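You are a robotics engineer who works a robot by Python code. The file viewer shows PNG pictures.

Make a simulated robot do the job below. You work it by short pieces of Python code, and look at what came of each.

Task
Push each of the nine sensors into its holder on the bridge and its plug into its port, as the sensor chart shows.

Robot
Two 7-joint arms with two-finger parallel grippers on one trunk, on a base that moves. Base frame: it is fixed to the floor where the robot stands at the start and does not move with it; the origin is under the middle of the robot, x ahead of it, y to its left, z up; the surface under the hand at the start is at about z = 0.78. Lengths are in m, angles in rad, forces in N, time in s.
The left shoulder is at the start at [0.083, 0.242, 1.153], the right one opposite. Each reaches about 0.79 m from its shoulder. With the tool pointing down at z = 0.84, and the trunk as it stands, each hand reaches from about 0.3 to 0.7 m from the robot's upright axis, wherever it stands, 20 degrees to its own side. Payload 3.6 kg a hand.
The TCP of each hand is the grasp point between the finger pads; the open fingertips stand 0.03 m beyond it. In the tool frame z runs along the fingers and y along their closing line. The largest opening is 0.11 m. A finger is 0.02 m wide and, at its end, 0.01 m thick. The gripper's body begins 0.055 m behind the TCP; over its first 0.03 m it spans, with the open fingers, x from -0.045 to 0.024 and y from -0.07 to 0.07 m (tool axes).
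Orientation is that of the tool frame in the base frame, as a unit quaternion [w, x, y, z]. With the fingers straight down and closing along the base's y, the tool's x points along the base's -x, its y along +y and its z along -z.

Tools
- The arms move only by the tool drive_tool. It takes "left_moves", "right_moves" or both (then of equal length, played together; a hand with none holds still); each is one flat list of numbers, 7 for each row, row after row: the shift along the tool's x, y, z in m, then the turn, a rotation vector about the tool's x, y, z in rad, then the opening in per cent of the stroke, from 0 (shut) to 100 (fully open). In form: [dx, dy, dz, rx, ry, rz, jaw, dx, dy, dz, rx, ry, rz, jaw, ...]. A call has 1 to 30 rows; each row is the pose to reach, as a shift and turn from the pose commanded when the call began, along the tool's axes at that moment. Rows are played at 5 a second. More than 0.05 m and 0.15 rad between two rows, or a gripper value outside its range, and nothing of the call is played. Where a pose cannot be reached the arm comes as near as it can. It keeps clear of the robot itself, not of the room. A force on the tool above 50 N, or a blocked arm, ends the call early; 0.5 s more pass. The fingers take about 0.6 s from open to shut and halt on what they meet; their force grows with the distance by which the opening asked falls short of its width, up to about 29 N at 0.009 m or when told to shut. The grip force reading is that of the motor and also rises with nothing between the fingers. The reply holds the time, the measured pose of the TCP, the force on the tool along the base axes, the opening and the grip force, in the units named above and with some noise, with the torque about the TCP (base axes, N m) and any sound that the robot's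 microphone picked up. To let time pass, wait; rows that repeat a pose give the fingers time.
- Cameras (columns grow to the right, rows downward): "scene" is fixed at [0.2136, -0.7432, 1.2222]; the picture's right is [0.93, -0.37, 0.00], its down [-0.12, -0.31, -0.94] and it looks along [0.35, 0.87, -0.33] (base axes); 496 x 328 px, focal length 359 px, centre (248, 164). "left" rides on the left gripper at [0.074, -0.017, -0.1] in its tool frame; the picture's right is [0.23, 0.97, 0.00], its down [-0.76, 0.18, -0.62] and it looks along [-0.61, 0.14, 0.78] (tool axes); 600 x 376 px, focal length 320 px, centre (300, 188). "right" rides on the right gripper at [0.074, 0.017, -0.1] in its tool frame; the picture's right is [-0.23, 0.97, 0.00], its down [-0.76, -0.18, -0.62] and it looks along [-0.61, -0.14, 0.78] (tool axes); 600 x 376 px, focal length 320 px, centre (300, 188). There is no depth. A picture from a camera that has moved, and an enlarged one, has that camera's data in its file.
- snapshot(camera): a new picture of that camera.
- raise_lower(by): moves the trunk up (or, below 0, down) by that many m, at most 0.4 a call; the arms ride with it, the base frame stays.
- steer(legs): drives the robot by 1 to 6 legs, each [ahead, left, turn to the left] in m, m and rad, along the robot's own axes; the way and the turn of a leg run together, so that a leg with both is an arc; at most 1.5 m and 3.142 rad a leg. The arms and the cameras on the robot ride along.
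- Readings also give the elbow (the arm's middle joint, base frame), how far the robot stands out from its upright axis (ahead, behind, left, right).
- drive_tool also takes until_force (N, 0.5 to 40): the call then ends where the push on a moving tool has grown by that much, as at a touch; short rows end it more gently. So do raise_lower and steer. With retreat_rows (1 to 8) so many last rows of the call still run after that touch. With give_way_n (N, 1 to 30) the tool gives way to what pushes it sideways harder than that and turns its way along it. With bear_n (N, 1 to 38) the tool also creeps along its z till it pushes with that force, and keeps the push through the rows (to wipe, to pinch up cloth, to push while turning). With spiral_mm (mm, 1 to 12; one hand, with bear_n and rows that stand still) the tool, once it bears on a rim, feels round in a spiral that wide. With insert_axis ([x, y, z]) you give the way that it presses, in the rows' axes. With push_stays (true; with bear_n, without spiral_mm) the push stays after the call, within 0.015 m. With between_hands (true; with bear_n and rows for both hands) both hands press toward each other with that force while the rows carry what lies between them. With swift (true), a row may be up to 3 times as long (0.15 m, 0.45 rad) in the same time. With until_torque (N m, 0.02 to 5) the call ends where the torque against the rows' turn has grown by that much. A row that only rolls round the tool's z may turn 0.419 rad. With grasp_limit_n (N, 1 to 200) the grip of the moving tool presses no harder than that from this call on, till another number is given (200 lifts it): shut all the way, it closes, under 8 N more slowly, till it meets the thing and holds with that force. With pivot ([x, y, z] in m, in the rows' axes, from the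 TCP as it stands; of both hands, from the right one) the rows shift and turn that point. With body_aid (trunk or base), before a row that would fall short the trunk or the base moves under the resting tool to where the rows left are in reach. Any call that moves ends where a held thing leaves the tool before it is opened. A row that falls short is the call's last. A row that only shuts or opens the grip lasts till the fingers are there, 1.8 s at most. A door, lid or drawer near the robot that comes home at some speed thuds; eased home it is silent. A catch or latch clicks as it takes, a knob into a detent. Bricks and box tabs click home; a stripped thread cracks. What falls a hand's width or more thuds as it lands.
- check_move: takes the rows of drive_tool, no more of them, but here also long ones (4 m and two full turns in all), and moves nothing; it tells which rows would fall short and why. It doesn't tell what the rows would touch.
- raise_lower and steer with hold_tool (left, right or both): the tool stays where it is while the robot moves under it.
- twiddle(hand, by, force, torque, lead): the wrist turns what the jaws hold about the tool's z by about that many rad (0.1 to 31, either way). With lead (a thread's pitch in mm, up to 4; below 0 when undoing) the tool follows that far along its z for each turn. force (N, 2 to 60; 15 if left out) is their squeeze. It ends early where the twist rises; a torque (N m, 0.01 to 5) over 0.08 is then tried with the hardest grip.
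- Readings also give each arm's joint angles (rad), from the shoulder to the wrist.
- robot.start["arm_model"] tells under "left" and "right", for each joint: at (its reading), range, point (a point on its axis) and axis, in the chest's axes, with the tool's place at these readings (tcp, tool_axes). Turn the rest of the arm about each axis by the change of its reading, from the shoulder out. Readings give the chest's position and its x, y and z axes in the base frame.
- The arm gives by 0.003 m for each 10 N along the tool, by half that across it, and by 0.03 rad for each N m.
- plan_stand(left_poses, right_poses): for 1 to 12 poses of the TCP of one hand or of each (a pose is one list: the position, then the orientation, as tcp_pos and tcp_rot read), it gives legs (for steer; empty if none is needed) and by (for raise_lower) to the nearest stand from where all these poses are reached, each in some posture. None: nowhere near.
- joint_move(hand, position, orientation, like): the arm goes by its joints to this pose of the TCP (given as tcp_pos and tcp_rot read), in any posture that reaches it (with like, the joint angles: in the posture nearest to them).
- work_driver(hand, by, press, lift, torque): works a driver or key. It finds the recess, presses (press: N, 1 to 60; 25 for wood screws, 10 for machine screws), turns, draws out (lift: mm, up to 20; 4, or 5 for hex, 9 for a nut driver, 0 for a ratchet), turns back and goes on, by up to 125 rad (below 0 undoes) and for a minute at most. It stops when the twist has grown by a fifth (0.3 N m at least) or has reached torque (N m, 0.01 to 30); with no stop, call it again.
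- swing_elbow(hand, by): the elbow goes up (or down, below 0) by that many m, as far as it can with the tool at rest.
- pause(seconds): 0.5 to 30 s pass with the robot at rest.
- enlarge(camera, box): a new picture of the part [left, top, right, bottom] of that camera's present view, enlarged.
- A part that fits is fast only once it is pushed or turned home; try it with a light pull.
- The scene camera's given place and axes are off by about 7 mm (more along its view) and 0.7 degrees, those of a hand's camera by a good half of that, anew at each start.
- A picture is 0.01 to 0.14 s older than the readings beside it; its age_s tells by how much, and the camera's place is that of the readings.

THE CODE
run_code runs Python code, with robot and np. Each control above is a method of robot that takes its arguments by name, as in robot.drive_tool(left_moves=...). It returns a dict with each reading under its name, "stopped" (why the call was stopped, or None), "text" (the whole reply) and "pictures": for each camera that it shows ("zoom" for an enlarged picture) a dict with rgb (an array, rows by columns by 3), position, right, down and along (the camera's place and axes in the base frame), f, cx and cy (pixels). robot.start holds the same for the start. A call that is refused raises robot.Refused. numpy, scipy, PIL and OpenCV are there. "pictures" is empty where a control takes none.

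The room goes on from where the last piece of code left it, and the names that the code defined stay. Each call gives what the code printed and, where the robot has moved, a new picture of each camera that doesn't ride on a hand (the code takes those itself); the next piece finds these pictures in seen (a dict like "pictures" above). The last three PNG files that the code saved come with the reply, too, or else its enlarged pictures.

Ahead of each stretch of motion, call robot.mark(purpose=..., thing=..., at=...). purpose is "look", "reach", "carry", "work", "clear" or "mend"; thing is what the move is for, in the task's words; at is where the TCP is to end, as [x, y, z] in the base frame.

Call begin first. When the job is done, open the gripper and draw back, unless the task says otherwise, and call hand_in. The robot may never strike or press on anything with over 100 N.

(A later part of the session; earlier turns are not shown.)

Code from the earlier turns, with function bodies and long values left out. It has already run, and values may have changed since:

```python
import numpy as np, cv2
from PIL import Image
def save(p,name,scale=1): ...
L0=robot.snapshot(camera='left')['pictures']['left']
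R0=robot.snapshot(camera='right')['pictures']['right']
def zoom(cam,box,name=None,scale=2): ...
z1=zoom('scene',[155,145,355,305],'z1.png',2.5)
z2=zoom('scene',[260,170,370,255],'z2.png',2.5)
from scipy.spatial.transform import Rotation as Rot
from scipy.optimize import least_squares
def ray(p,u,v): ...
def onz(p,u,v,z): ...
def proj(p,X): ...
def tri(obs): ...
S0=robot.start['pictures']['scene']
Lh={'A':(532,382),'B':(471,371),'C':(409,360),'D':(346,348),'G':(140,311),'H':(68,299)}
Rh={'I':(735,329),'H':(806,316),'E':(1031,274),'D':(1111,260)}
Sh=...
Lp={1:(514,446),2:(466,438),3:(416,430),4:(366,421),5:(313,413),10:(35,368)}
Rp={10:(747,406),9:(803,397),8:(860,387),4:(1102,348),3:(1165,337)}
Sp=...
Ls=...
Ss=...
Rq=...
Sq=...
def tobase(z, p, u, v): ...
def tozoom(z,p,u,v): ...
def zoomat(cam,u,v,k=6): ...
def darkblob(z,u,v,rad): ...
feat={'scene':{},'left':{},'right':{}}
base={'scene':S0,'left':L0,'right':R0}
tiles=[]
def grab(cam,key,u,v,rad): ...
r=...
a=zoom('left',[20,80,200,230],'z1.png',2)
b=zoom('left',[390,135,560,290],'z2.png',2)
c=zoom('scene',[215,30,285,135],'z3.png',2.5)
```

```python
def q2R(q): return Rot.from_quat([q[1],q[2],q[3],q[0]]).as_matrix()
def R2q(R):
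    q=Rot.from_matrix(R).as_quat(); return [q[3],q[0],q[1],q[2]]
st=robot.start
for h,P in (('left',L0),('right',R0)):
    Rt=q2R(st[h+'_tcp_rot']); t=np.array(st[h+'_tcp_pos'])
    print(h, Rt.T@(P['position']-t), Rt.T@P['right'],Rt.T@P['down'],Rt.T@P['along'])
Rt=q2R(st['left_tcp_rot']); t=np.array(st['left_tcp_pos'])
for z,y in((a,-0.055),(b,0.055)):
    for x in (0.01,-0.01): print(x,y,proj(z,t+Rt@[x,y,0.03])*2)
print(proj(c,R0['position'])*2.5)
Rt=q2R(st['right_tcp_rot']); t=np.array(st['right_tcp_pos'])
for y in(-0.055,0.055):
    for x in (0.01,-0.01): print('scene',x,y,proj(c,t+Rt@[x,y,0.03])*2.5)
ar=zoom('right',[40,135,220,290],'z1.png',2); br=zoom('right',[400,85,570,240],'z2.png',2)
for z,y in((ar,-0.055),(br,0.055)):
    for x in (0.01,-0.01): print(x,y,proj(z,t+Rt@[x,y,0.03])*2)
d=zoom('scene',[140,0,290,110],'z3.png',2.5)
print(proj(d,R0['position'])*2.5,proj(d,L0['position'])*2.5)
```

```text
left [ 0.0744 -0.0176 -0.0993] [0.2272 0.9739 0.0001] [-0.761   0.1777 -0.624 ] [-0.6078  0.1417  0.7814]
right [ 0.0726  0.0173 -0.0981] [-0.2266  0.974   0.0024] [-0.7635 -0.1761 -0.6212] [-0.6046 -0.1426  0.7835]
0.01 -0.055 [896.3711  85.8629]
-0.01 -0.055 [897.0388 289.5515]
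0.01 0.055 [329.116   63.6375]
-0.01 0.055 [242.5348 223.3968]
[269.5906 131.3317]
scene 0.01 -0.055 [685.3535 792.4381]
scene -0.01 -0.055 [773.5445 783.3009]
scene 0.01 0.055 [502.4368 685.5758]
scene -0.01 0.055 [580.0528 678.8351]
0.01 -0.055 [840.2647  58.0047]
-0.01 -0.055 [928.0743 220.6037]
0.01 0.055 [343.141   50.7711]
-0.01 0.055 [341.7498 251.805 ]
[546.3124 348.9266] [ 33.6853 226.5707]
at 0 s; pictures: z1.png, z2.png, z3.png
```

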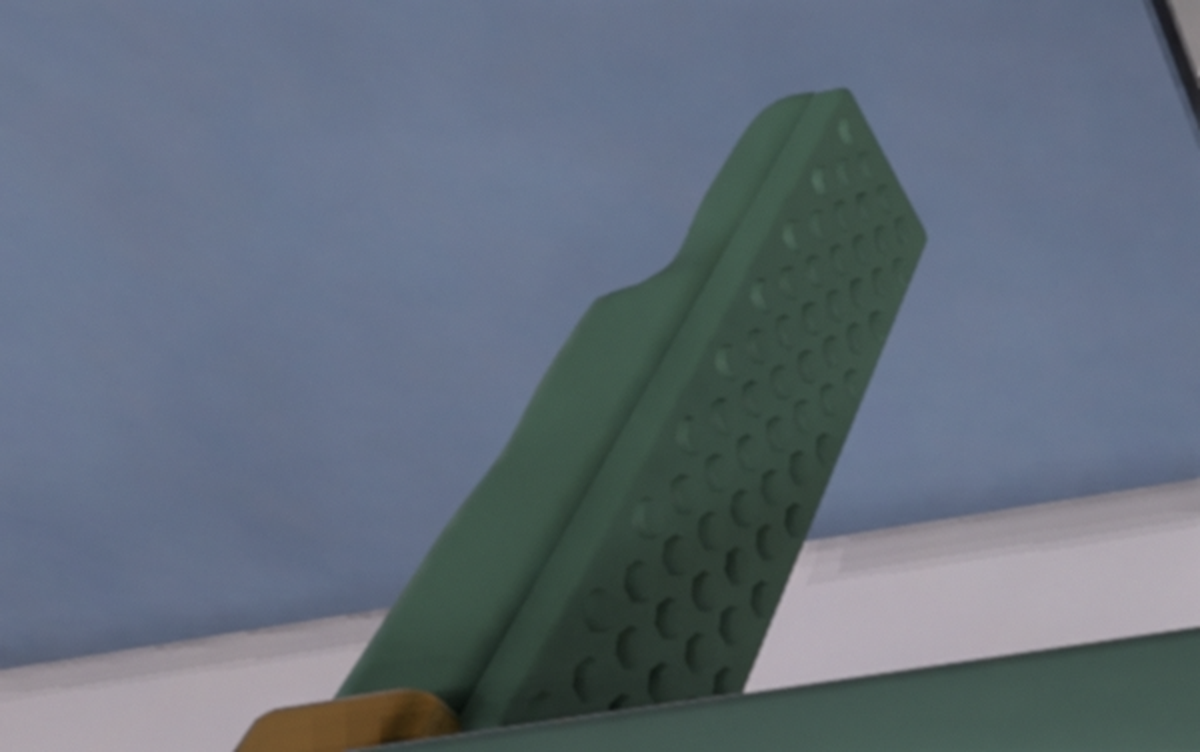

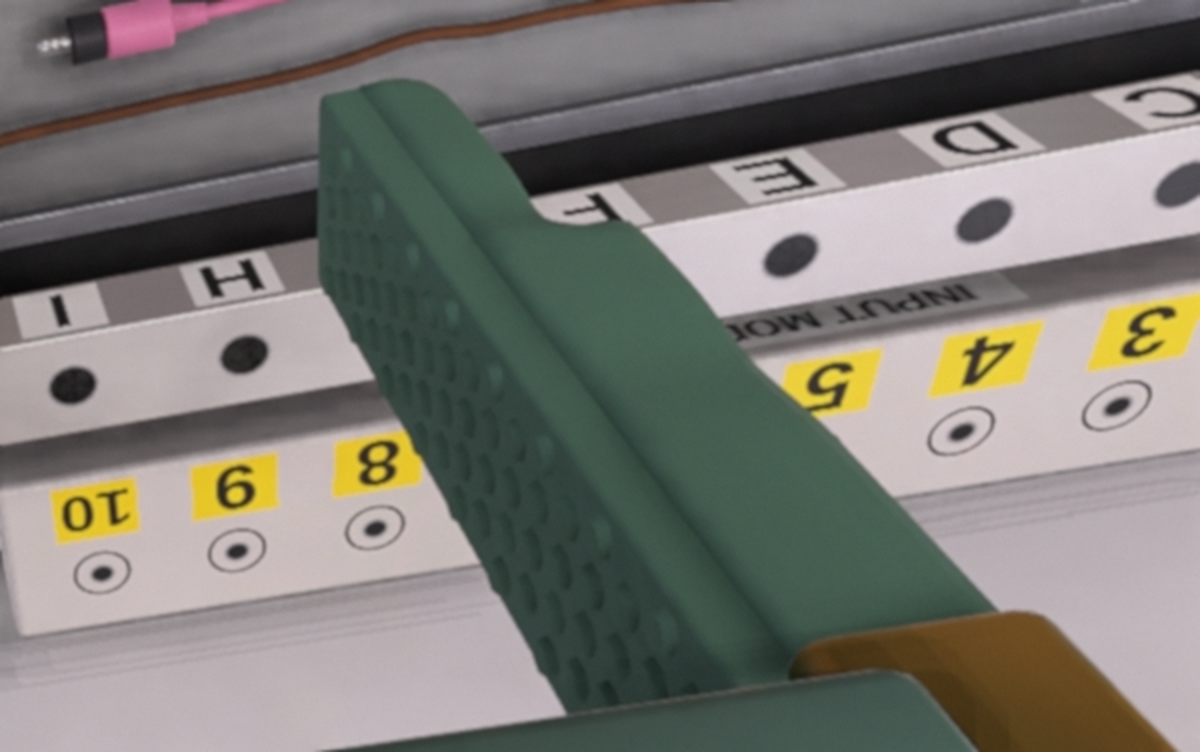

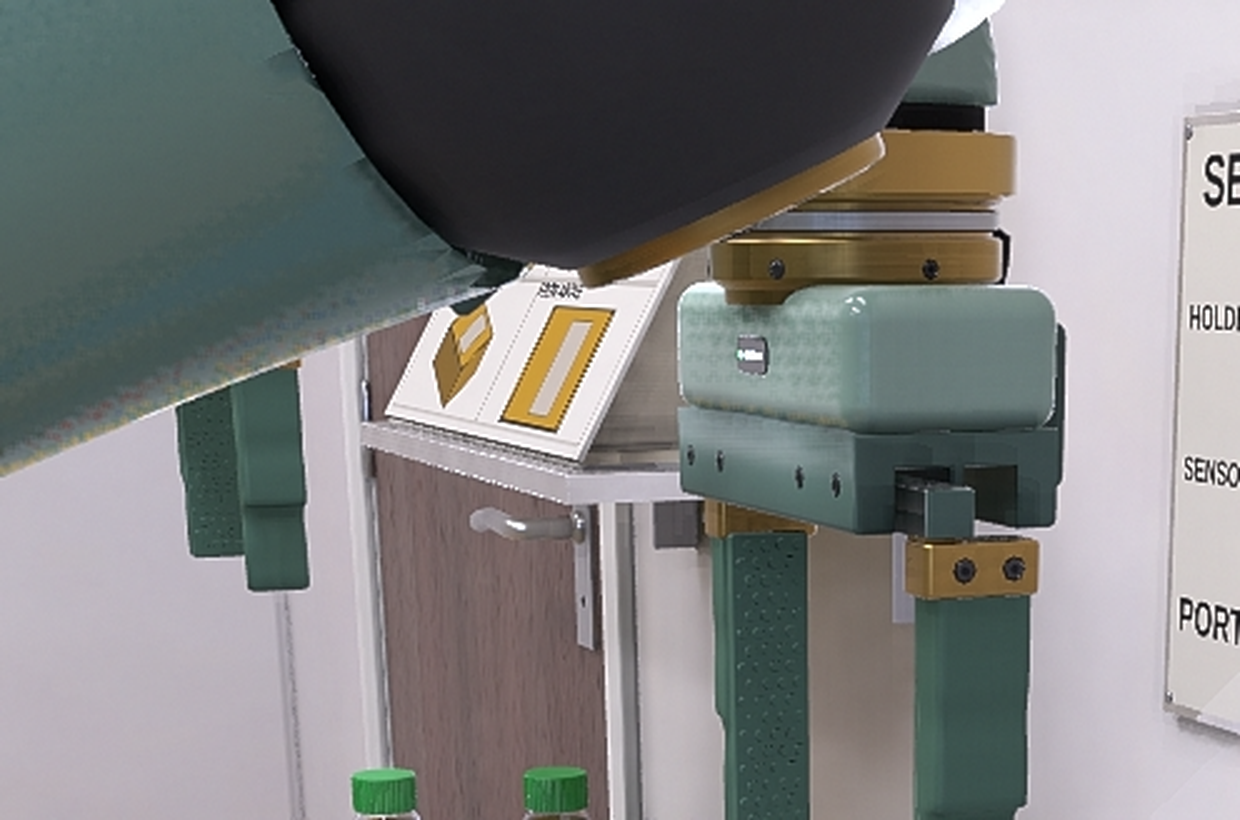

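```python
def mount(h):
    s=1 if h=='left' else -1
    al=np.array([-0.6075,0.142*s,0.7815]); al/=np.linalg.norm(al)
    ri=np.array([0.2275*s,0.9738,0]); ri-=al*(ri@al); ri/=np.linalg.norm(ri)
    return np.array([0.074,-0.0173*s,-0.0997]), np.stack([ri,np.cross(al,ri),al],1)
def camR(p): return np.stack([p['right'],p['down'],p['along']],1)
def corr(p,e):
    R=camR(p); R2=R@Rot.from_rotvec(e[3:]).as_matrix()
    q=dict(p); q['position']=p['position']+R@e[:3]; q['right'],q['down'],q['along']=R2.T
    return q
def handpose(h,p):
    m,Rm=mount(h); Rt=camR(p)@Rm.T; return p['position']-Rt@m,Rt
fing={'left':[(a,0.01,-0.055,(915,83)),(a,-0.01,-0.055,(914,281)),(b,0.01,0.055,(354,63)),(b,-0.01,0.055,(269,217))],
      'right':[(ar,0.01,-0.055,(848,86)),(ar,-0.01,-0.055,(928,238)),(br,0.01,0.055,(321,96)),(br,-0.01,0.055,(319,278))]}
HK='ABCDEFGHI'
def holes(g):
    P={}
    for i,k in enumerate(HK): P[k]=np.array([g[0]+np.sin(g[3])*g[4]*(i-4), g[1]-np.cos(g[3])*g[4]*(i-4), g[2]])
    for i in range(10): P[i+1]=np.array([g[5]+np.sin(g[8])*g[9]*(i-4.5), g[6]-np.cos(g[8])*g[9]*(i-4.5), g[7]])
    return P
def res0(x):
    E={'scene':x[0:6],'left':x[6:12],'right':x[12:18]}; P=holes(x[18:28]); r=[]
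    for cam in E:
        q=corr(base[cam],E[cam])
        for k,uv in feat[cam].items(): r+=list((proj(q,P[k])-uv)/0.1)
    for h in fing:
        t,Rt=handpose(h,base[h])
        for z,fx,fy,uv in fing[h]:
            r+=list((proj(corr(z,E[h]),t+Rt@[np.sign(fx)*x[28],np.sign(fy)*x[30],x[29]])*2-uv)/4)
    t,Rt=handpose('right',R0)
    for fx,uv in((1,(467,644)),(-1,(546,639))): r+=list((proj(corr(c,E['scene']),t+Rt@[fx*x[28],x[30],x[29]])*2.5-uv)/5)
    t,Rt=handpose('left',L0)
    r+=list((proj(corr(d,E['scene']),t+Rt@[x[28],x[30],x[29]])*2.5-(190,557))/4)
    r+=list(x[0:3]/[0.005,0.005,0.008])+list(x[3:6]/0.008)
    for o in(6,12): r+=list(x[o:o+3]/0.003)+list(x[o+3:o+6]/0.005)
    r+=[(x[28]-0.0095)/0.001,(x[29]-0.03)/0.001,(x[30]-0.055)/0.0005]
    return np.array(r)
x0=np.r_[np.zeros(18),0.62,0.07,0.86,0,0.048,0.7,0.07,0.855,0,0.041,0.0095,0.03,0.055]
s=least_squares(res0,x0,x_scale=0.001); x=s.x
sd=np.sqrt(np.diag(np.linalg.inv(s.jac.T@s.jac)))
print(s.cost,len(s.fun)); print(x[:18].reshape(3,6)); print(sd[:18].reshape(3,6)); print(x[18:],'\n',sd[18:]); print(s.fun.round(1))
E={'scene':x[0:6],'left':x[6:12],'right':x[12:18]}; HP=holes(x[18:28]); X0=x.copy()
for k in Ls: print(k,*tri([(corr(z1,E['scene']),Ss[k][0]/2.5,Ss[k][1]/2.5),(corr(L0,E['left']),Ls[k][0]/2,Ls[k][1]/2)]))
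for k in Rq: print('plug',k,*tri([(corr(z1,E['scene']),Sq[k][0]/2.5,Sq[k][1]/2.5),(corr(R0,E['right']),Rq[k][0]/2,Rq[k][1]/2)]))
```

```text
9.14207118854392 123
[[ 0.0028  0.0065 -0.0042 -0.0083  0.0088  0.003 ]
 [-0.0031  0.0002  0.0007  0.0024  0.0046  0.0013]
 [-0.0004 -0.0025 -0.0031 -0.0012  0.0082 -0.0052]]
[[0.0015 0.0015 0.0029 0.0018 0.0019 0.003 ]
 [0.0003 0.0007 0.0011 0.0029 0.0015 0.0011]
 [0.0003 0.0007 0.001  0.0032 0.0018 0.0012]]
[0.6373 0.0737 0.841  0.0005 0.0481 0.7146 0.0738 0.8373 0.     0.0421 0.0096 0.0298 0.0554] 
 [0.0012 0.0003 0.0017 0.0014 0.0001 0.0015 0.0004 0.0019 0.0015 0.0001 0.0002 0.0009 0.0003]
[-0.2  0.2  0.3  0.1  0.1  0.5 -0.   0.1  0.   0.1 -0.1  0.3  0.   0.1 -0.1  0.1 -0.   0.1  0.2 -0.2  0.2 -0.2 -0.3 -0.3 -0.2 -0.3 -0.  -0.2  0.1 -0.   0.1
 -0.   0.3  0.2 -0.3 -0.2 -0.1 -0.2 -0.3  0.2 -0.1  0.1  0.1 -0.   0.   0.2 -0.1  0.3 -0.1  0.1 -0.3 -0.1  0.1 -0.1  0.  -0.   0.2 -0.   0.4 -0.2  0.1 -0.3
 -0.1  0.1 -0.1  0.   0.3 -0.3  0.3 -0.2 -0.3  0.3  0.1 -0.   0.1  0.1 -0.   0.  -0.3  0.1 -0.1 -0.2 -0.3 -0.1  0.3 -0.   0.2  0.2  0.3 -0.   0.4 -0.5 -0.4
 -0.  -0.3  0.3  0.6 -0.1 -0.3 -0.3  0.3 -0.7  0.6  1.3 -0.5 -1.   1.1  0.4 -1.   0.1  0.2  0.5  0.9  0.3 -0.1 -0.8 -1.  -0.2  1.6 -1.   0.1 -0.2  0.7]
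blue [0.4131 0.3249 0.788 ] [np.float64(0.1), np.float64(0.1)]
green [0.4645 0.3089 0.7873] [np.float64(0.3), np.float64(0.3)]
purple [0.5307 0.3836 0.7874] [np.float64(0.4), np.float64(0.4)]
pink [0.5587 0.3088 0.7877] [np.float64(0.0), np.float64(0.0)]
white [0.5365 0.2325 0.7895] [np.float64(0.4), np.float64(0.4)]
brown [0.5858 0.2328 0.7873] [np.float64(0.3), np.float64(0.3)]
orange [0.483  0.2117 0.7879] [np.float64(0.2), np.float64(0.2)]
yellow [0.4393 0.2071 0.7882] [np.float64(0.2), np.float64(0.2)]
plug yellow [ 0.4542 -0.1853  0.7869] [np.float64(0.0), np.float64(0.0)]
plug green [ 0.4629 -0.0844  0.787 ] [np.float64(0.2), np.float64(0.2)]
plug orange [ 0.4916 -0.182   0.788 ] [np.float64(0.2), np.float64(0.2)]
plug purple [ 0.5057 -0.0097  0.7881] [np.float64(0.0), np.float64(0.0)]
plug white [ 0.5361 -0.1604  0.7885] [np.float64(0.1), np.float64(0.1)]
plug pink [ 0.5582 -0.0841  0.7881] [np.float64(0.2), np.float64(0.2)]
plug brown [ 0.5853 -0.1603  0.7878] [np.float64(0.0), np.float64(0.0)]
at 0 s; pictures: none, as the robot has not moved
```

```python
def ortho(p,z,xr,yr,res):
    # picture: up = +x, left = +y
    xs=np.arange(xr[1],xr[0],-res); ys=np.arange(yr[1],yr[0],-res)
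    Xg,Yg=np.meshgrid(xs,ys,indexing='ij'); P=np.stack([Xg,Yg,np.full_like(Xg,z)],-1)
    uv=(proj(p,P)-0.5).astype(np.float32)
    return cv2.remap(np.ascontiguousarray(p['rgb']),uv[...,0],uv[...,1],cv2.INTER_CUBIC)
def grid(im,xr,yr,res,step):
    im=im.copy()
    for X in np.arange(np.ceil(xr[0]/step)*step,xr[1],step):
        v=int(round((xr[1]-X)/res)); cv2.line(im,(0,v),(im.shape[1],v),(0,255,255),1); cv2.putText(im,'%.3f'%X,(2,v-2),0,0.4,(0,0,0),1)
    for Y in np.arange(np.ceil(yr[0]/step)*step,yr[1],step):
        u=int(round((yr[1]-Y)/res)); cv2.line(im,(u,0),(u,im.shape[0]),(0,255,255),1); cv2.putText(im,'%.3f'%Y,(u+2,12),0,0.4,(0,0,0),1)
    return im
xr,yr=(0.33,0.85),(-0.35,0.5)
Image.fromarray(grid(ortho(corr(S0,E['scene']),0.78,xr,yr,0.0007),xr,yr,0.0007,0.05)).save('z1.png')
zz=zoomat('left',250,60); xr,yr=(0.41,0.50),(0.17,0.27)
o1=grid(ortho(corr(zz,E['left']),0.788,xr,yr,0.0001),xr,yr,0.0001,0.01); Image.fromarray(o1).save('z2.png')
zz=zoomat('right',295,40); xr,yr=(0.43,0.52),(-0.23,-0.13)
o2=grid(ortho(corr(zz,E['right']),0.788,xr,yr,0.0001),xr,yr,0.0001,0.01); Image.fromarray(o2).save('z3.png')
```

```text
at 0 s; pictures: z1.png, z2.png, z3.png
```

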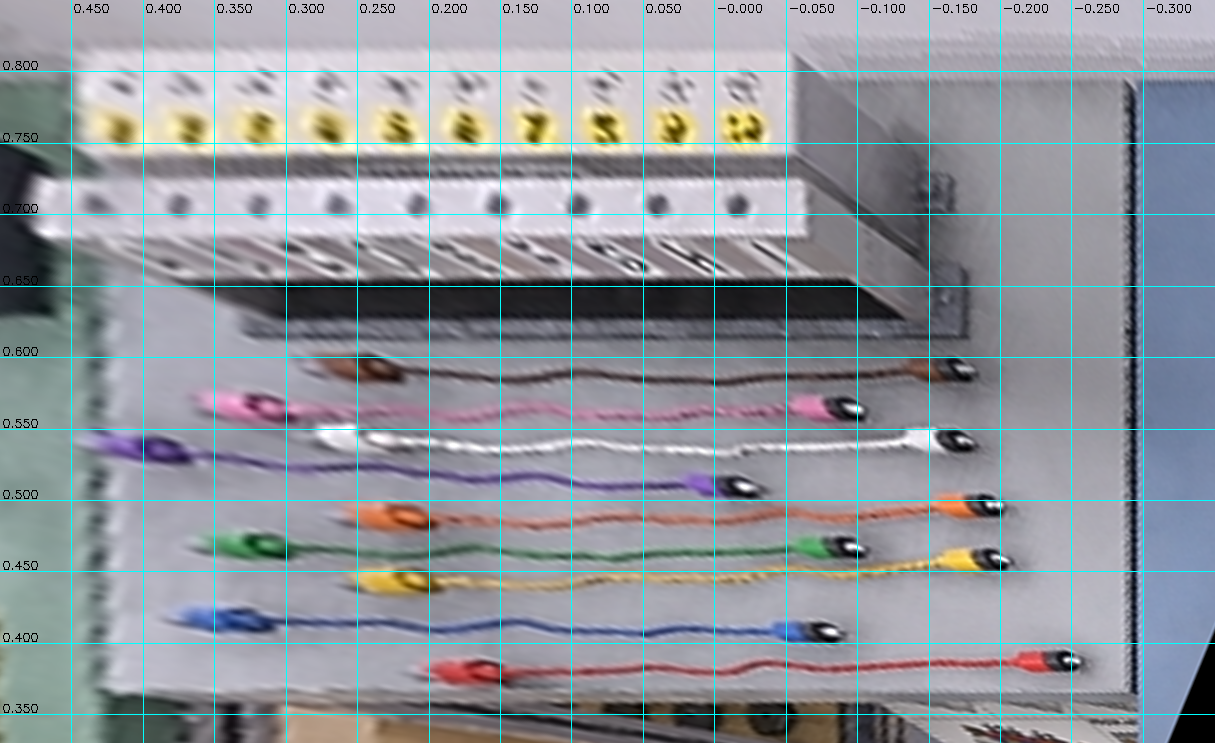

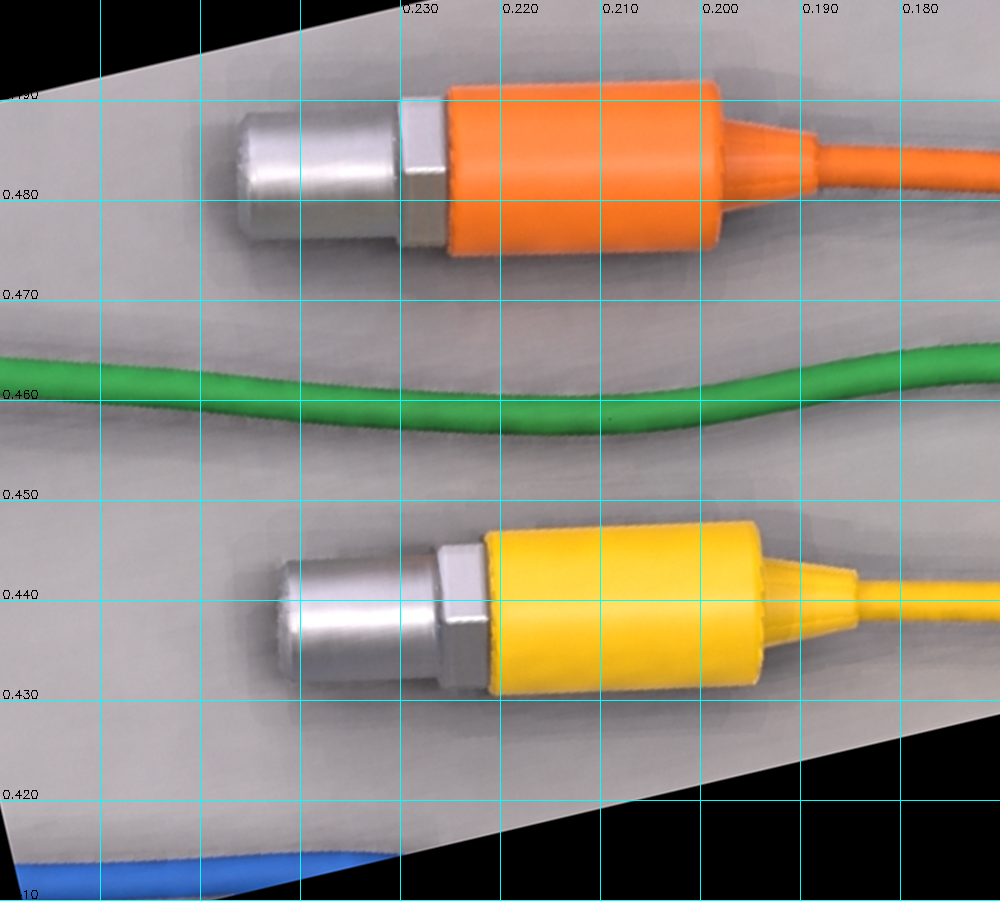

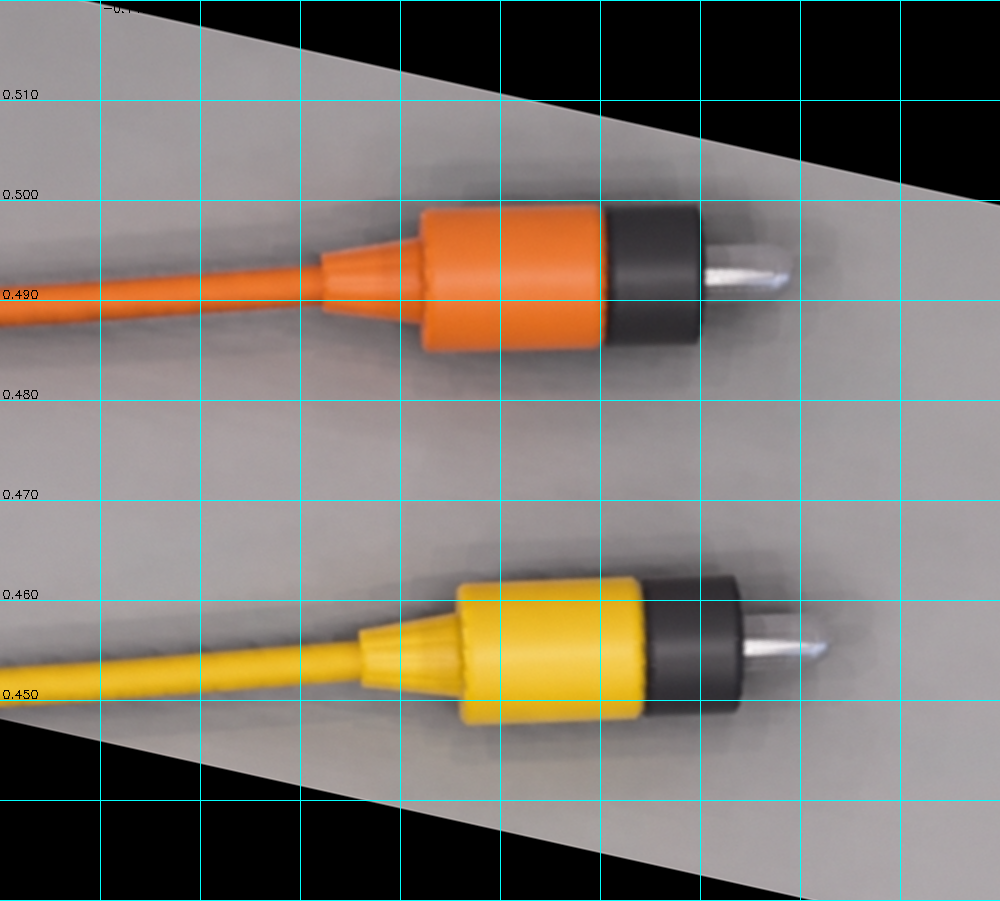

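```python
D=np.deg2rad
def Rgrasp(az,tilt):
    # nose points along azimuth az (level); tool z leans toward the nose by tilt; camera (+x) on the nose side
    n=np.array([np.cos(az),np.sin(az),0]); dn=np.array([0,0,-1.])
    z=dn*np.cos(tilt)+n*np.sin(tilt); x=n*np.cos(tilt)-dn*np.sin(tilt)
    return np.stack([x,np.cross(z,x),z],1)
def Rins(azh,tilt):
    # nose down; hand stands toward azimuth azh from the hole; tilt = grasp tilt
    h=np.array([np.cos(azh),np.sin(azh),0]); n=np.array([0,0,-1.]); dn=-h
    z=dn*np.cos(tilt)+n*np.sin(tilt); x=n*np.cos(tilt)-dn*np.sin(tilt)
    return np.stack([x,np.cross(z,x),z],1)
def pose(g,R,off=0.024): return list(np.asarray(g)-R[:,2]*off)+R2q(R)
def ps(l=None,r=None):
    kw={}
    if l: kw['left_poses']=[[float(v) for v in p] for p in l]
    if r: kw['right_poses']=[[float(v) for v in p] for p in r]
    try: return robot.plan_stand(**kw)['text']
    except robot.Refused as e: return 'refused '+str(e)
up=np.array([0,0,1.])
for t in (25,35,45):
    print('grasp L',t,ps(l=[pose([0.4645,0.309,0.788],Rgrasp(D(90),D(t))),pose([0.585,0.233,0.788],Rgrasp(D(90),D(t))),pose([0.38,0.16,0.788],Rgrasp(D(90),D(t)))]))
    print('grasp R',t,ps(r=[pose([0.463,-0.084,0.788],Rgrasp(D(-90),D(t))),pose([0.585,-0.16,0.788],Rgrasp(D(-90),D(t))),pose([0.506,-0.01,0.788],Rgrasp(D(-90),D(t)))]))
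for az in(-90,-110,-130):
    for k in (1,4,7,10): print('port',k,az,ps(r=[pose(HP[k]+0.02*up,Rins(D(az),D(40)))]))
for az in(150,180):
    for k in 'AEI': print('holder',k,az,ps(l=[pose(HP[k]+0.02*up,Rins(D(az),D(35)))]))
```

```text
grasp L 25 legs: []
by: -0.1
grasp R 25 legs: []
by: -0.2
grasp L 35 legs: []
by: -0.1
grasp R 35 legs: [[0.075, 0.0, 0.0]]
by: -0.1
grasp L 45 legs: []
by: -0.2
grasp R 45 legs: [[0.075, 0.075, 0.0]]
by: -0.1
port 1 -90 legs: [[0.075, 0.075, 0.0], [0.0, 0.0, 0.262]]
by: -0.2
port 4 -90 legs: [[0.075, 0.075, 0.0], [0.0, 0.0, 0.262]]
by: -0.1
port 7 -90 legs: [[0.075, 0.0, 0.0]]
by: -0.2
port 10 -90 legs: [[0.075, 0.0, 0.0]]
by: -0.2
port 1 -110 legs: [[0.075, 0.075, 0.0], [0.0, 0.0, 0.262]]
by: -0.1
port 4 -110 legs: [[0.075, 0.0, 0.0]]
by: -0.2
port 7 -110 legs: [[0.075, 0.0, 0.0]]
by: -0.1
port 10 -110 legs: [[0.075, 0.0, 0.0]]
by: -0.1
port 1 -130 legs: [[0.075, 0.075, 0.0]]
by: -0.2
port 4 -130 legs: [[0.0, 0.0, 0.262]]
by: -0.1
port 7 -130 legs: []
by: -0.2
port 10 -130 legs: [[0.075, 0.0, 0.0]]
by: 0.0
holder A 150 legs: []
by: 0.0
holder E 150 legs: []
by: 0.0
holder I 150 legs: []
by: -0.1
holder A 180 legs: []
by: 0.0
holder E 180 legs: []
by: 0.0
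holder I 180 legs: [[0.075, 0.0, 0.0]]
by: -0.1
at 0 s; pictures: scene
```

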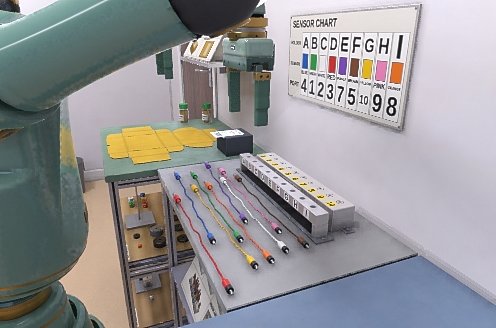

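```python
def onplane(p,u,v,ax,val):
    dd=ray(p,u,v); t=(val-p['position'][ax])/dd[ax]; return p['position']+t*dd
t,Rt=handpose('right',R0); cc=corr(c,E['scene'])
for nm,uv in (('far low',(410,281)),('near low',(597,325)),('near top',(597,70)),('far top',(410,68))):
    print(nm,Rt.T@(onplane(cc,uv[0]/2.5,uv[1]/2.5,0,t[0]-0.024)-t))
for nm,uv,yy in (('back low',(802,318),-0.05),('back',(812,110),-0.04),('carr',(648,335),-0.075),('carr',(784,385),-0.075),('step',(670,617),-0.07),('step',(772,610),-0.07),('ring',(443,40),0),('ring',(752,40),0)):
    print(nm,Rt.T@(onplane(cc,uv[0]/2.5,uv[1]/2.5,1,t[1]+yy)-t))
zz=corr(z2,E['scene'])
print('bridge',onz(zz,632/2.5,441/2.5,0.841),onz(zz,754/2.5,414/2.5,0.841),'module',onz(zz,793/2.5,388/2.5,0.8373),onz(zz,1004/2.5,345/2.5,0.8373),'plate',onz(zz,632/2.5,718/2.5,0.78))
for uv in ((291,15),(421,4),(403,131),(288,95)): print('chart',onplane(corr(S0,E['scene']),*uv,0,0.79))
w=zoom('scene',[0,0,290,200],'z1.png',2.5)
w=zoom('scene',[0,150,260,328],'z2.png',2.5)
xr,yr=(0.42,0.53),(-0.13,0.01)
zz=zoom('right',[330,0,470,70])
Image.fromarray(grid(ortho(corr(zz,E['right']),0.783,xr,yr,0.00013),xr,yr,0.00013,0.01)).save('z3.png')
```

```text
far low [ 0.024   0.0522 -0.0555]
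near low [ 0.0242 -0.0601 -0.056 ]
near top [ 0.0242 -0.0602 -0.1025]
far top [ 0.0241  0.0488 -0.1014]
back low [-0.025  -0.05   -0.0547]
back [-0.031  -0.04   -0.0944]
carr [ 0.0198 -0.075  -0.0553]
carr [-0.009  -0.075  -0.0448]
step [ 0.0125 -0.07   -0.    ]
step [-0.0099 -0.07    0.0002]
ring [ 0.0335  0.0001 -0.1075]
ring [-0.0363  0.     -0.1075]
bridge [ 0.6205 -0.1587  0.841 ] [ 0.6537 -0.1583  0.841 ] module [ 0.6741 -0.1449  0.8373] [ 0.7347 -0.1456  0.8373] plate [ 0.6139 -0.1763  0.78  ]
chart [0.79   0.2986 1.2696]
chart [ 0.79   -0.1988  1.2684]
chart [ 0.79   -0.2019  1.0259]
chart [0.79   0.2984 1.0261]
at 0 s; pictures: z1.png, z2.png, z3.png
```

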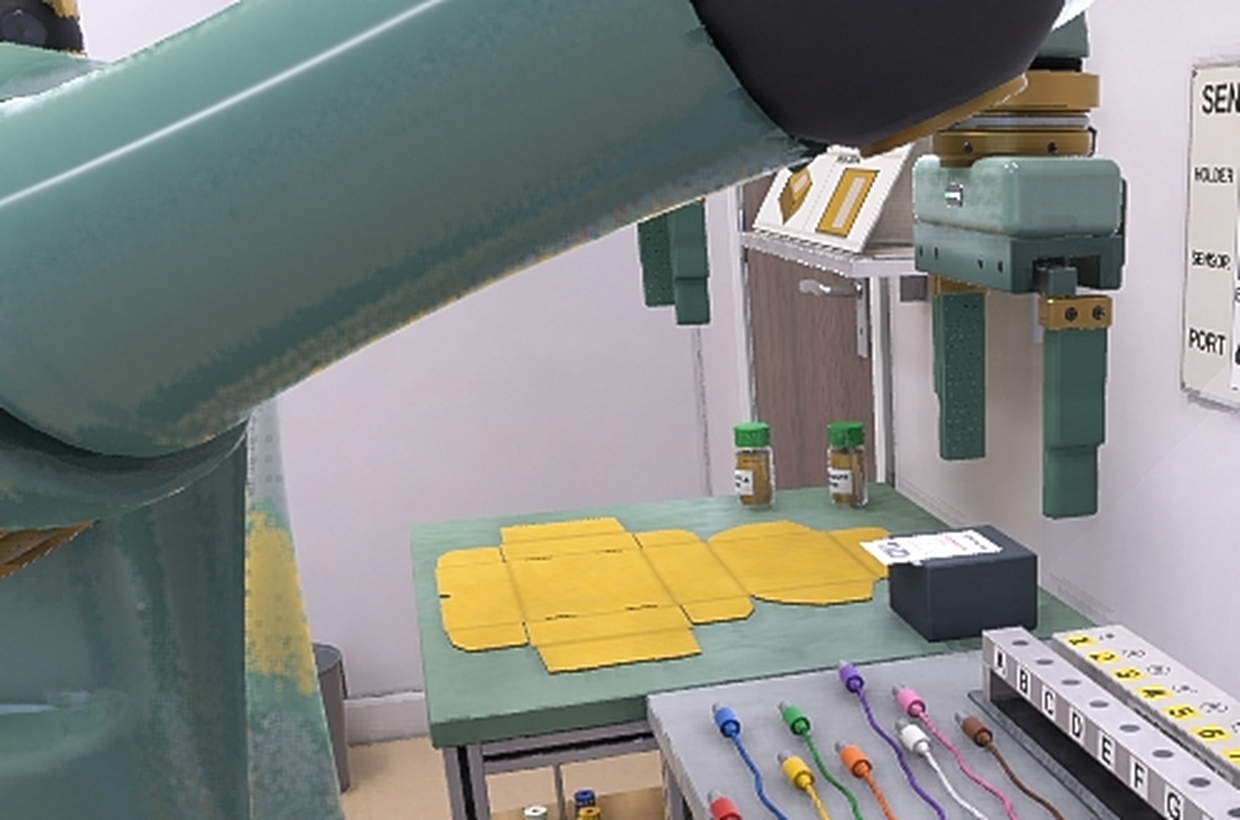

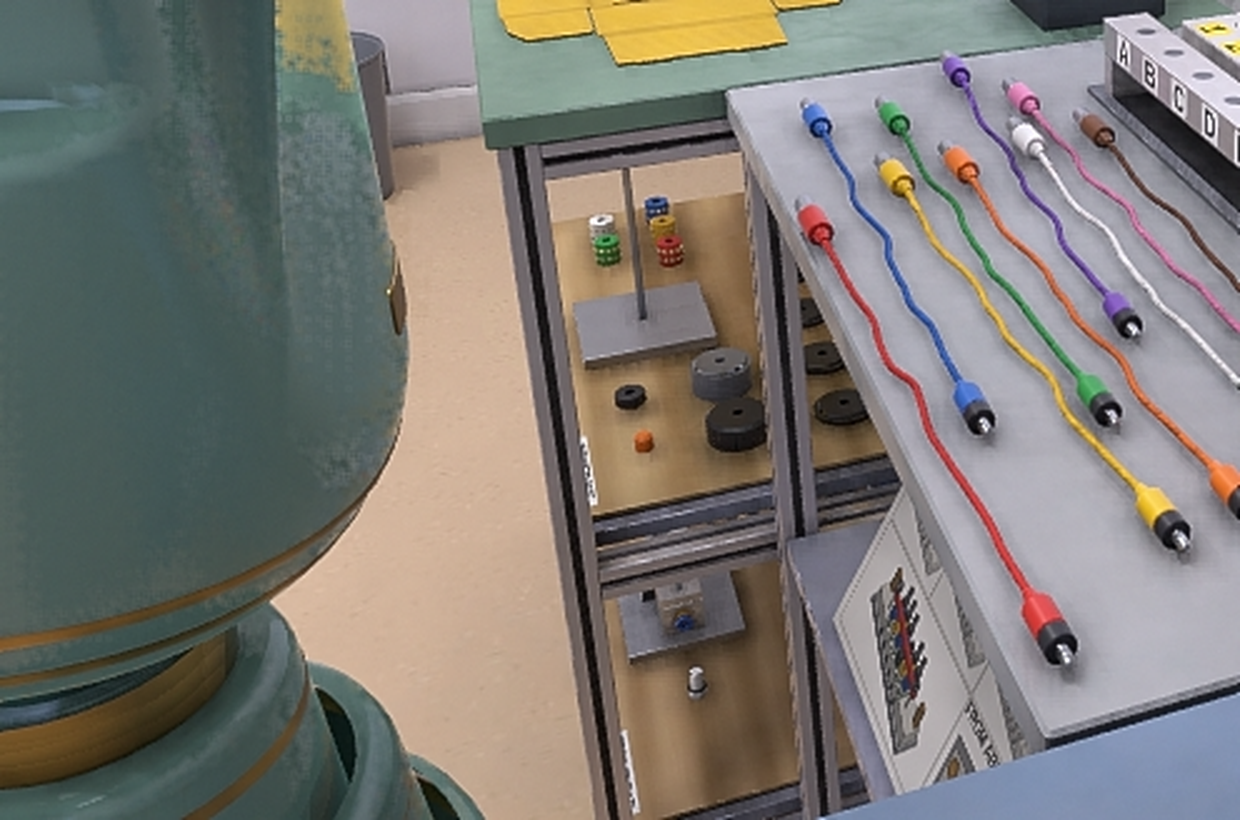

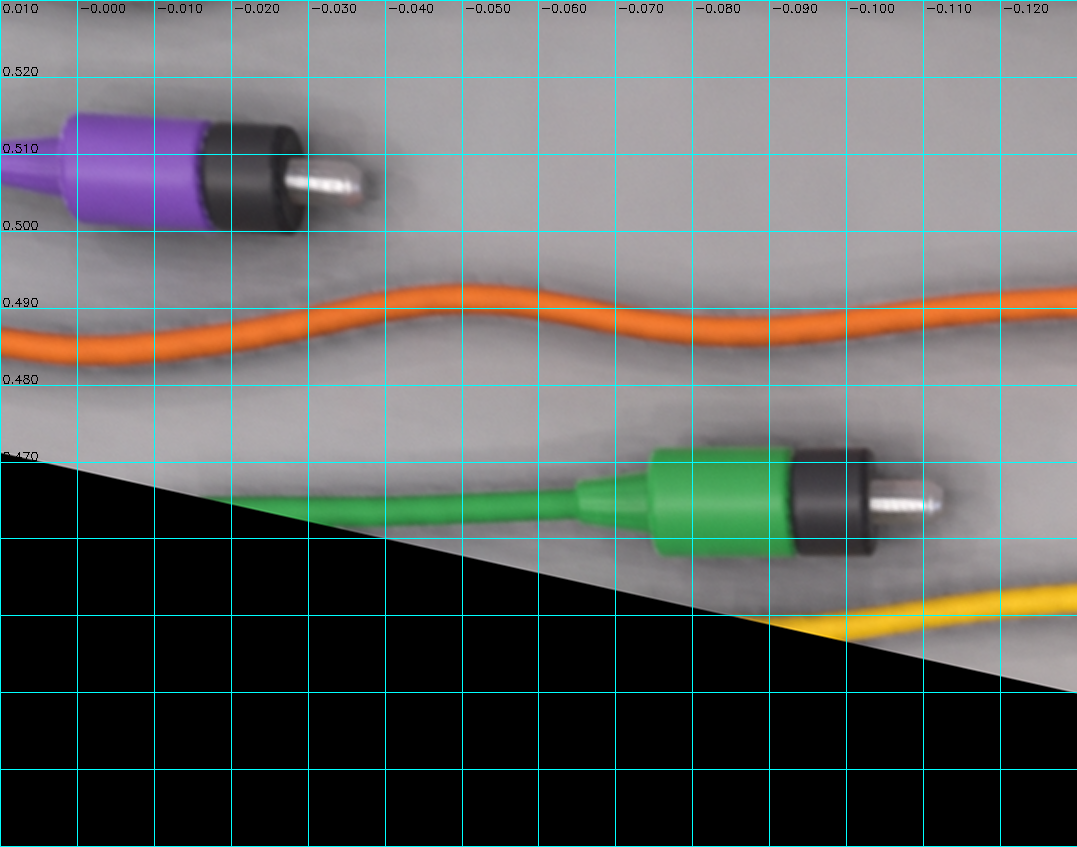

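```python
import time
AM=robot.start['arm_model']
def fk(h,q):
    m=AM[h]; T=np.eye(4); pts=[]
    for i in range(7):
        ax=np.array(m['axis'][i]); ax=ax/np.linalg.norm(ax); p=np.array(m['point'][i])
        pts.append(T[:3,:3]@p+T[:3,3])
        R=Rot.from_rotvec(ax*(q[i]-m['at'][i])).as_matrix(); A=np.eye(4); A[:3,:3]=R; A[:3,3]=p-R@p; T=T@A
    return T[:3,:3]@np.array(m['tcp'])+T[:3,3], T[:3,:3]@np.array(m['tool_axes']).T, pts
Rf=np.array([[0,0,1],[0,1,0],[-1,0,0.]])
t0=time.time()
for z in(1.15,1.0,0.85):
    for xx in(0.8,0.85,0.9,0.95,1.0):
        print(z,xx,ps(l=[[xx,0.242,z]+R2q(Rf)]).replace('\n',' '))
print(time.time()-t0)
```

```text
1.15 0.8 legs: [[0.075, 0.0, 0.0]] by: 0.0
1.15 0.85 legs: [[0.075, 0.0, 0.0]] by: -0.1
1.15 0.9 legs: [[0.075, 0.0, 0.0], [0.0, 0.0, -0.262]] by: -0.1
1.15 0.95 legs: [[0.075, 0.0, 0.0], [0.0, 0.0, -0.524]] by: -0.1
1.15 1.0 legs: [[0.075, 0.15, 0.0], [0.0, 0.0, -1.047]] by: 0.0
1.0 0.8 legs: [[0.075, 0.0, 0.0]] by: 0.0
1.0 0.85 legs: [[0.075, 0.0, 0.0]] by: -0.1
1.0 0.9 legs: [[0.075, 0.0, 0.0]] by: -0.2
1.0 0.95 legs: [[0.075, 0.0, 0.0], [0.0, 0.0, -0.262]] by: -0.2
1.0 1.0 legs: [[0.075, 0.0, 0.0], [0.0, 0.0, -0.524]] by: -0.2
0.85 0.8 legs: [] by: -0.2
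0.85 0.85 legs: [[0.075, 0.0, 0.0]] by: -0.2
0.85 0.9 legs: [[0.075, 0.0, 0.0]] by: -0.2
0.85 0.95 legs: [[0.075, 0.0, 0.0], [0.0, 0.0, -0.262]] by: -0.2
0.85 1.0 legs: [[0.075, 0.075, 0.0], [0.0, 0.0, -0.524]] by: -0.2
7.956747531890869
at 0 s; pictures: scene
```

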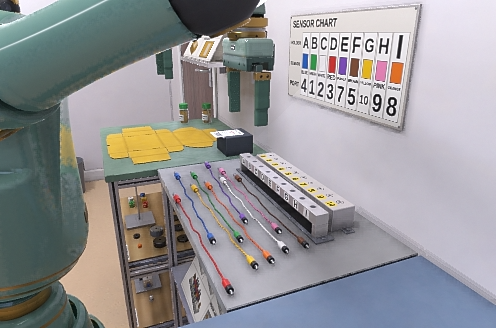

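```python
w1=zoom('scene',[0,150,260,328]); wc=corr(w1,E['scene'])
print('green corner',onz(wc,485/2.5,122/2.5,0.78),'grey corners',onz(wc,727/2.5,90/2.5,0.78),onz(wc,1047/2.5,738/2.5,0.78))
print('blue',onz(wc,965/2.5,770/2.5,0.78))
# scene-based poses of all ends (rough), via ortho views from left/right/scene
tl=[]
zz=zoom('left',[170,0,400,150]); xr,yr=(0.39,0.61),(0.14,0.43)
Image.fromarray(grid(ortho(corr(zz,E['left']),0.786,xr,yr,0.00024),xr,yr,0.00024,0.02)).save('z1.png')
zz=zoom('right',[260,0,480,138]); xr,yr=(0.43,0.61),(-0.22,0.02)
Image.fromarray(grid(ortho(corr(zz,E['right']),0.786,xr,yr,0.0002),xr,yr,0.0002,0.02)).save('z2.png')
zc=corr(z1,E['scene'])
for k in('red','blue'): print(k,onz(zc,Ss[k][0]/2.5,Ss[k][1]/2.5,0.788),onz(zc,Sq[k][0]/2.5,Sq[k][1]/2.5,0.787))
```

```text
green corner [0.1992 0.4272 0.78  ] grey corners [0.3673 0.4262 0.78  ] [ 0.3663 -0.2903  0.78  ]
blue [ 0.3342 -0.294   0.78  ]
red [0.377  0.1568 0.788 ] [ 0.3849 -0.2335  0.787 ]
blue [0.4132 0.325  0.788 ] [ 0.4057 -0.0663  0.787 ]
at 0 s; pictures: z1.png, z2.png
```

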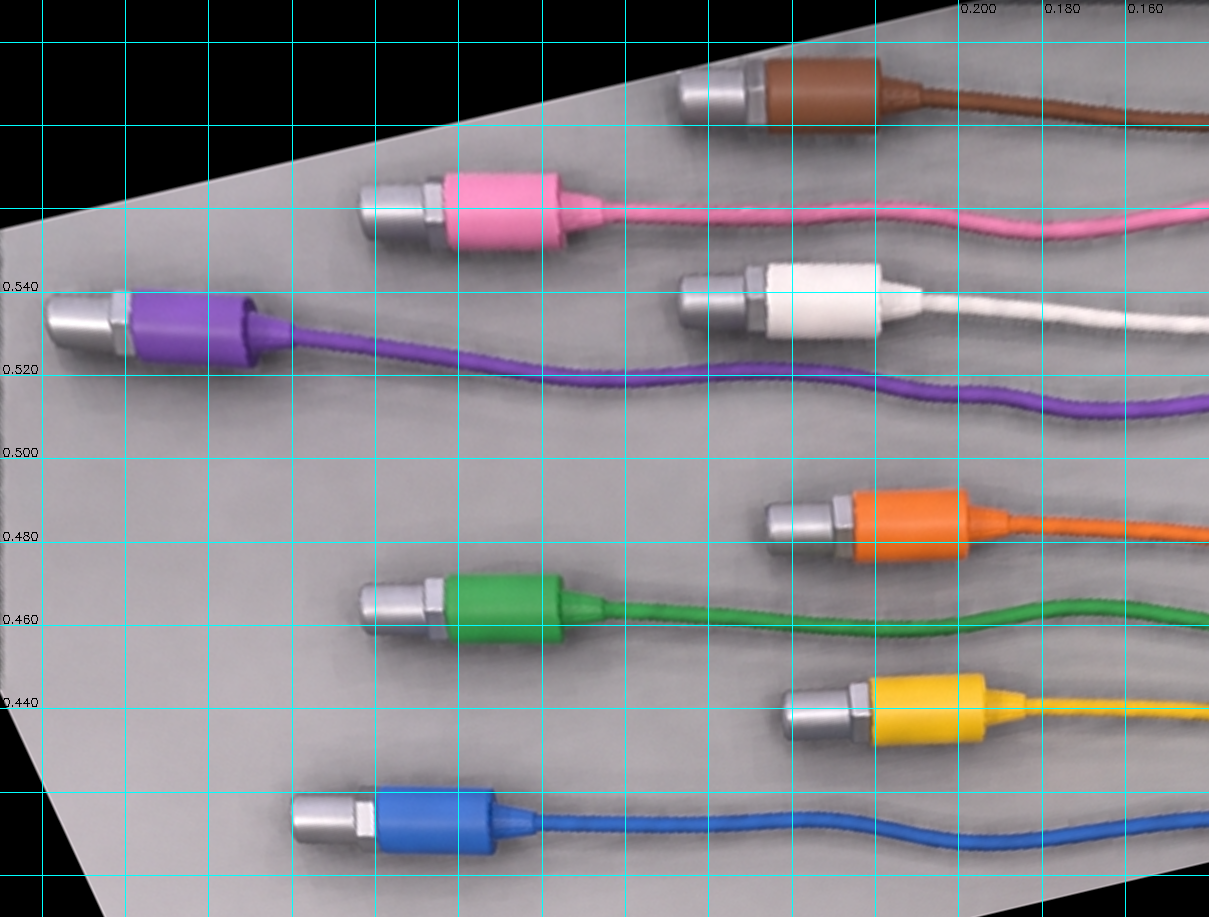

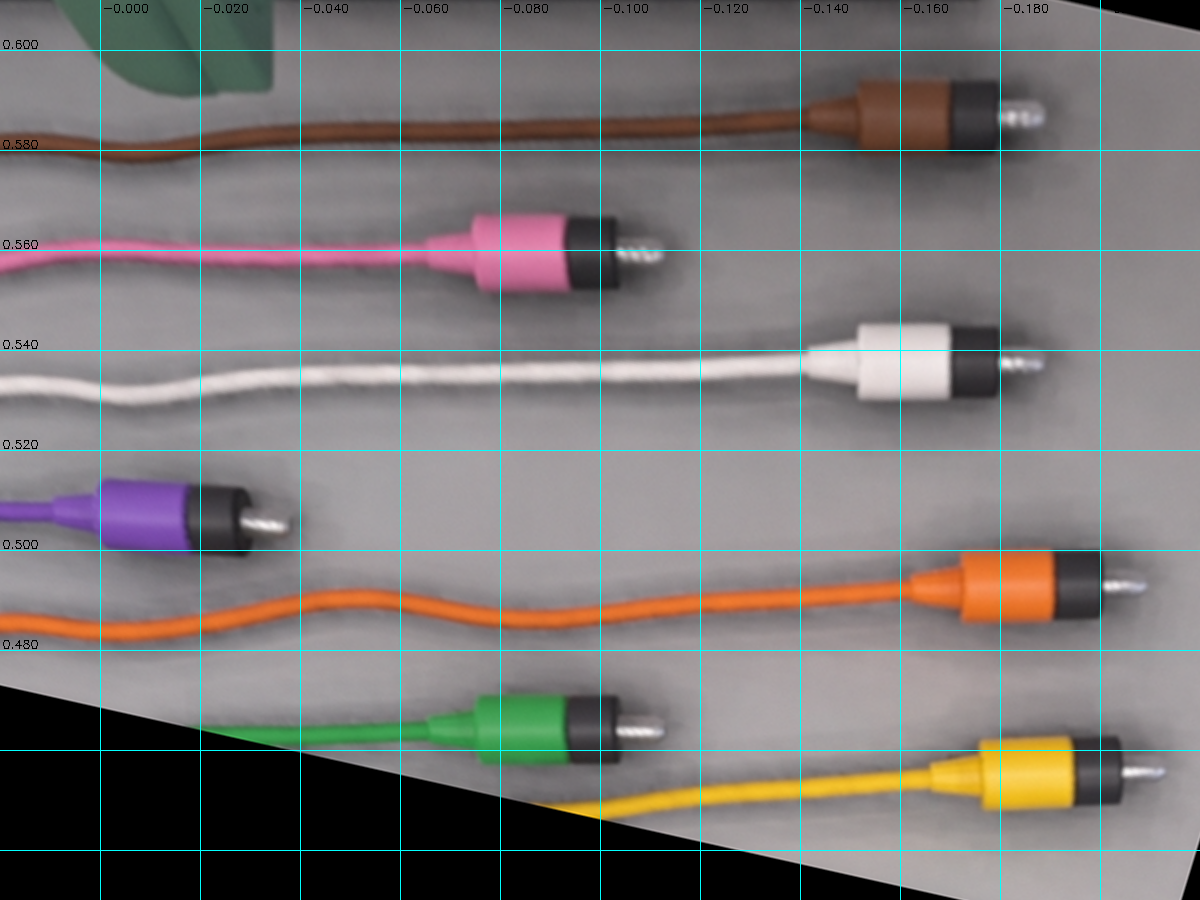

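```python
SEN={'green':(0.4640,0.3087,88.5),'white':(0.5375,0.2323,89),'red':(0.377,0.157,90),'blue':(0.413,0.3255,89.5),'brown':(0.5867,0.2326,89.5),
     'purple':(0.5305,0.3845,86.5),'orange':(0.4835,0.2116,91.5),'pink':(0.559,0.309,90),'yellow':(0.4395,0.2075,92)}   # body middle
PLG={'green':(0.4642,-0.0895,-90),'white':(0.5377,-0.1657,-89.5),'red':(0.385,-0.238,-90),'blue':(0.406,-0.071,-90),'brown':(0.5865,-0.1658,-89.5),
     'purple':(0.5065,-0.0145,-94),'orange':(0.4927,-0.1862,-88.5),'pink':(0.5593,-0.089,-90),'yellow':(0.4555,-0.1902,-88.3)}
JOB=[('green','B',1),('white','C',2),('red','D',3),('blue','A',4),('brown','F',5),('purple','E',7),('orange','I',8),('pink','H',9),('yellow','G',10)]
ts,tp=D(25),D(40)
l=[pose([*SEN[k][:2],0.788],Rgrasp(D(90),ts)) for k in('green','red','brown','purple','white')]+[pose(HP[k]+0.02*up,Rins(D(180),ts)) for k in 'AEI']
r=[pose([*PLG[k][:2],0.788],Rgrasp(D(-90),tp)) for k in('green','red','brown','purple','white','blue')]+[pose(HP[k]+0.02*up,Rins(D(-110),tp)) for k in (1,5,10)]
print(ps(l,r))
print(ps(l[:2]+l[4:7],r[:2]+r[4:8]))
print(ps(l[:5],r[:6]))
print(ps(l[5:],r[6:]))
```

```text
legs: None
by: None
legs: [[0.075, 0.15, 0.0]]
by: 0.0
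legs: [[0.075, 0.0, 0.0]]
by: -0.1
legs: [[0.075, 0.075, 0.0]]
by: -0.1
at 0 s; pictures: scene
```

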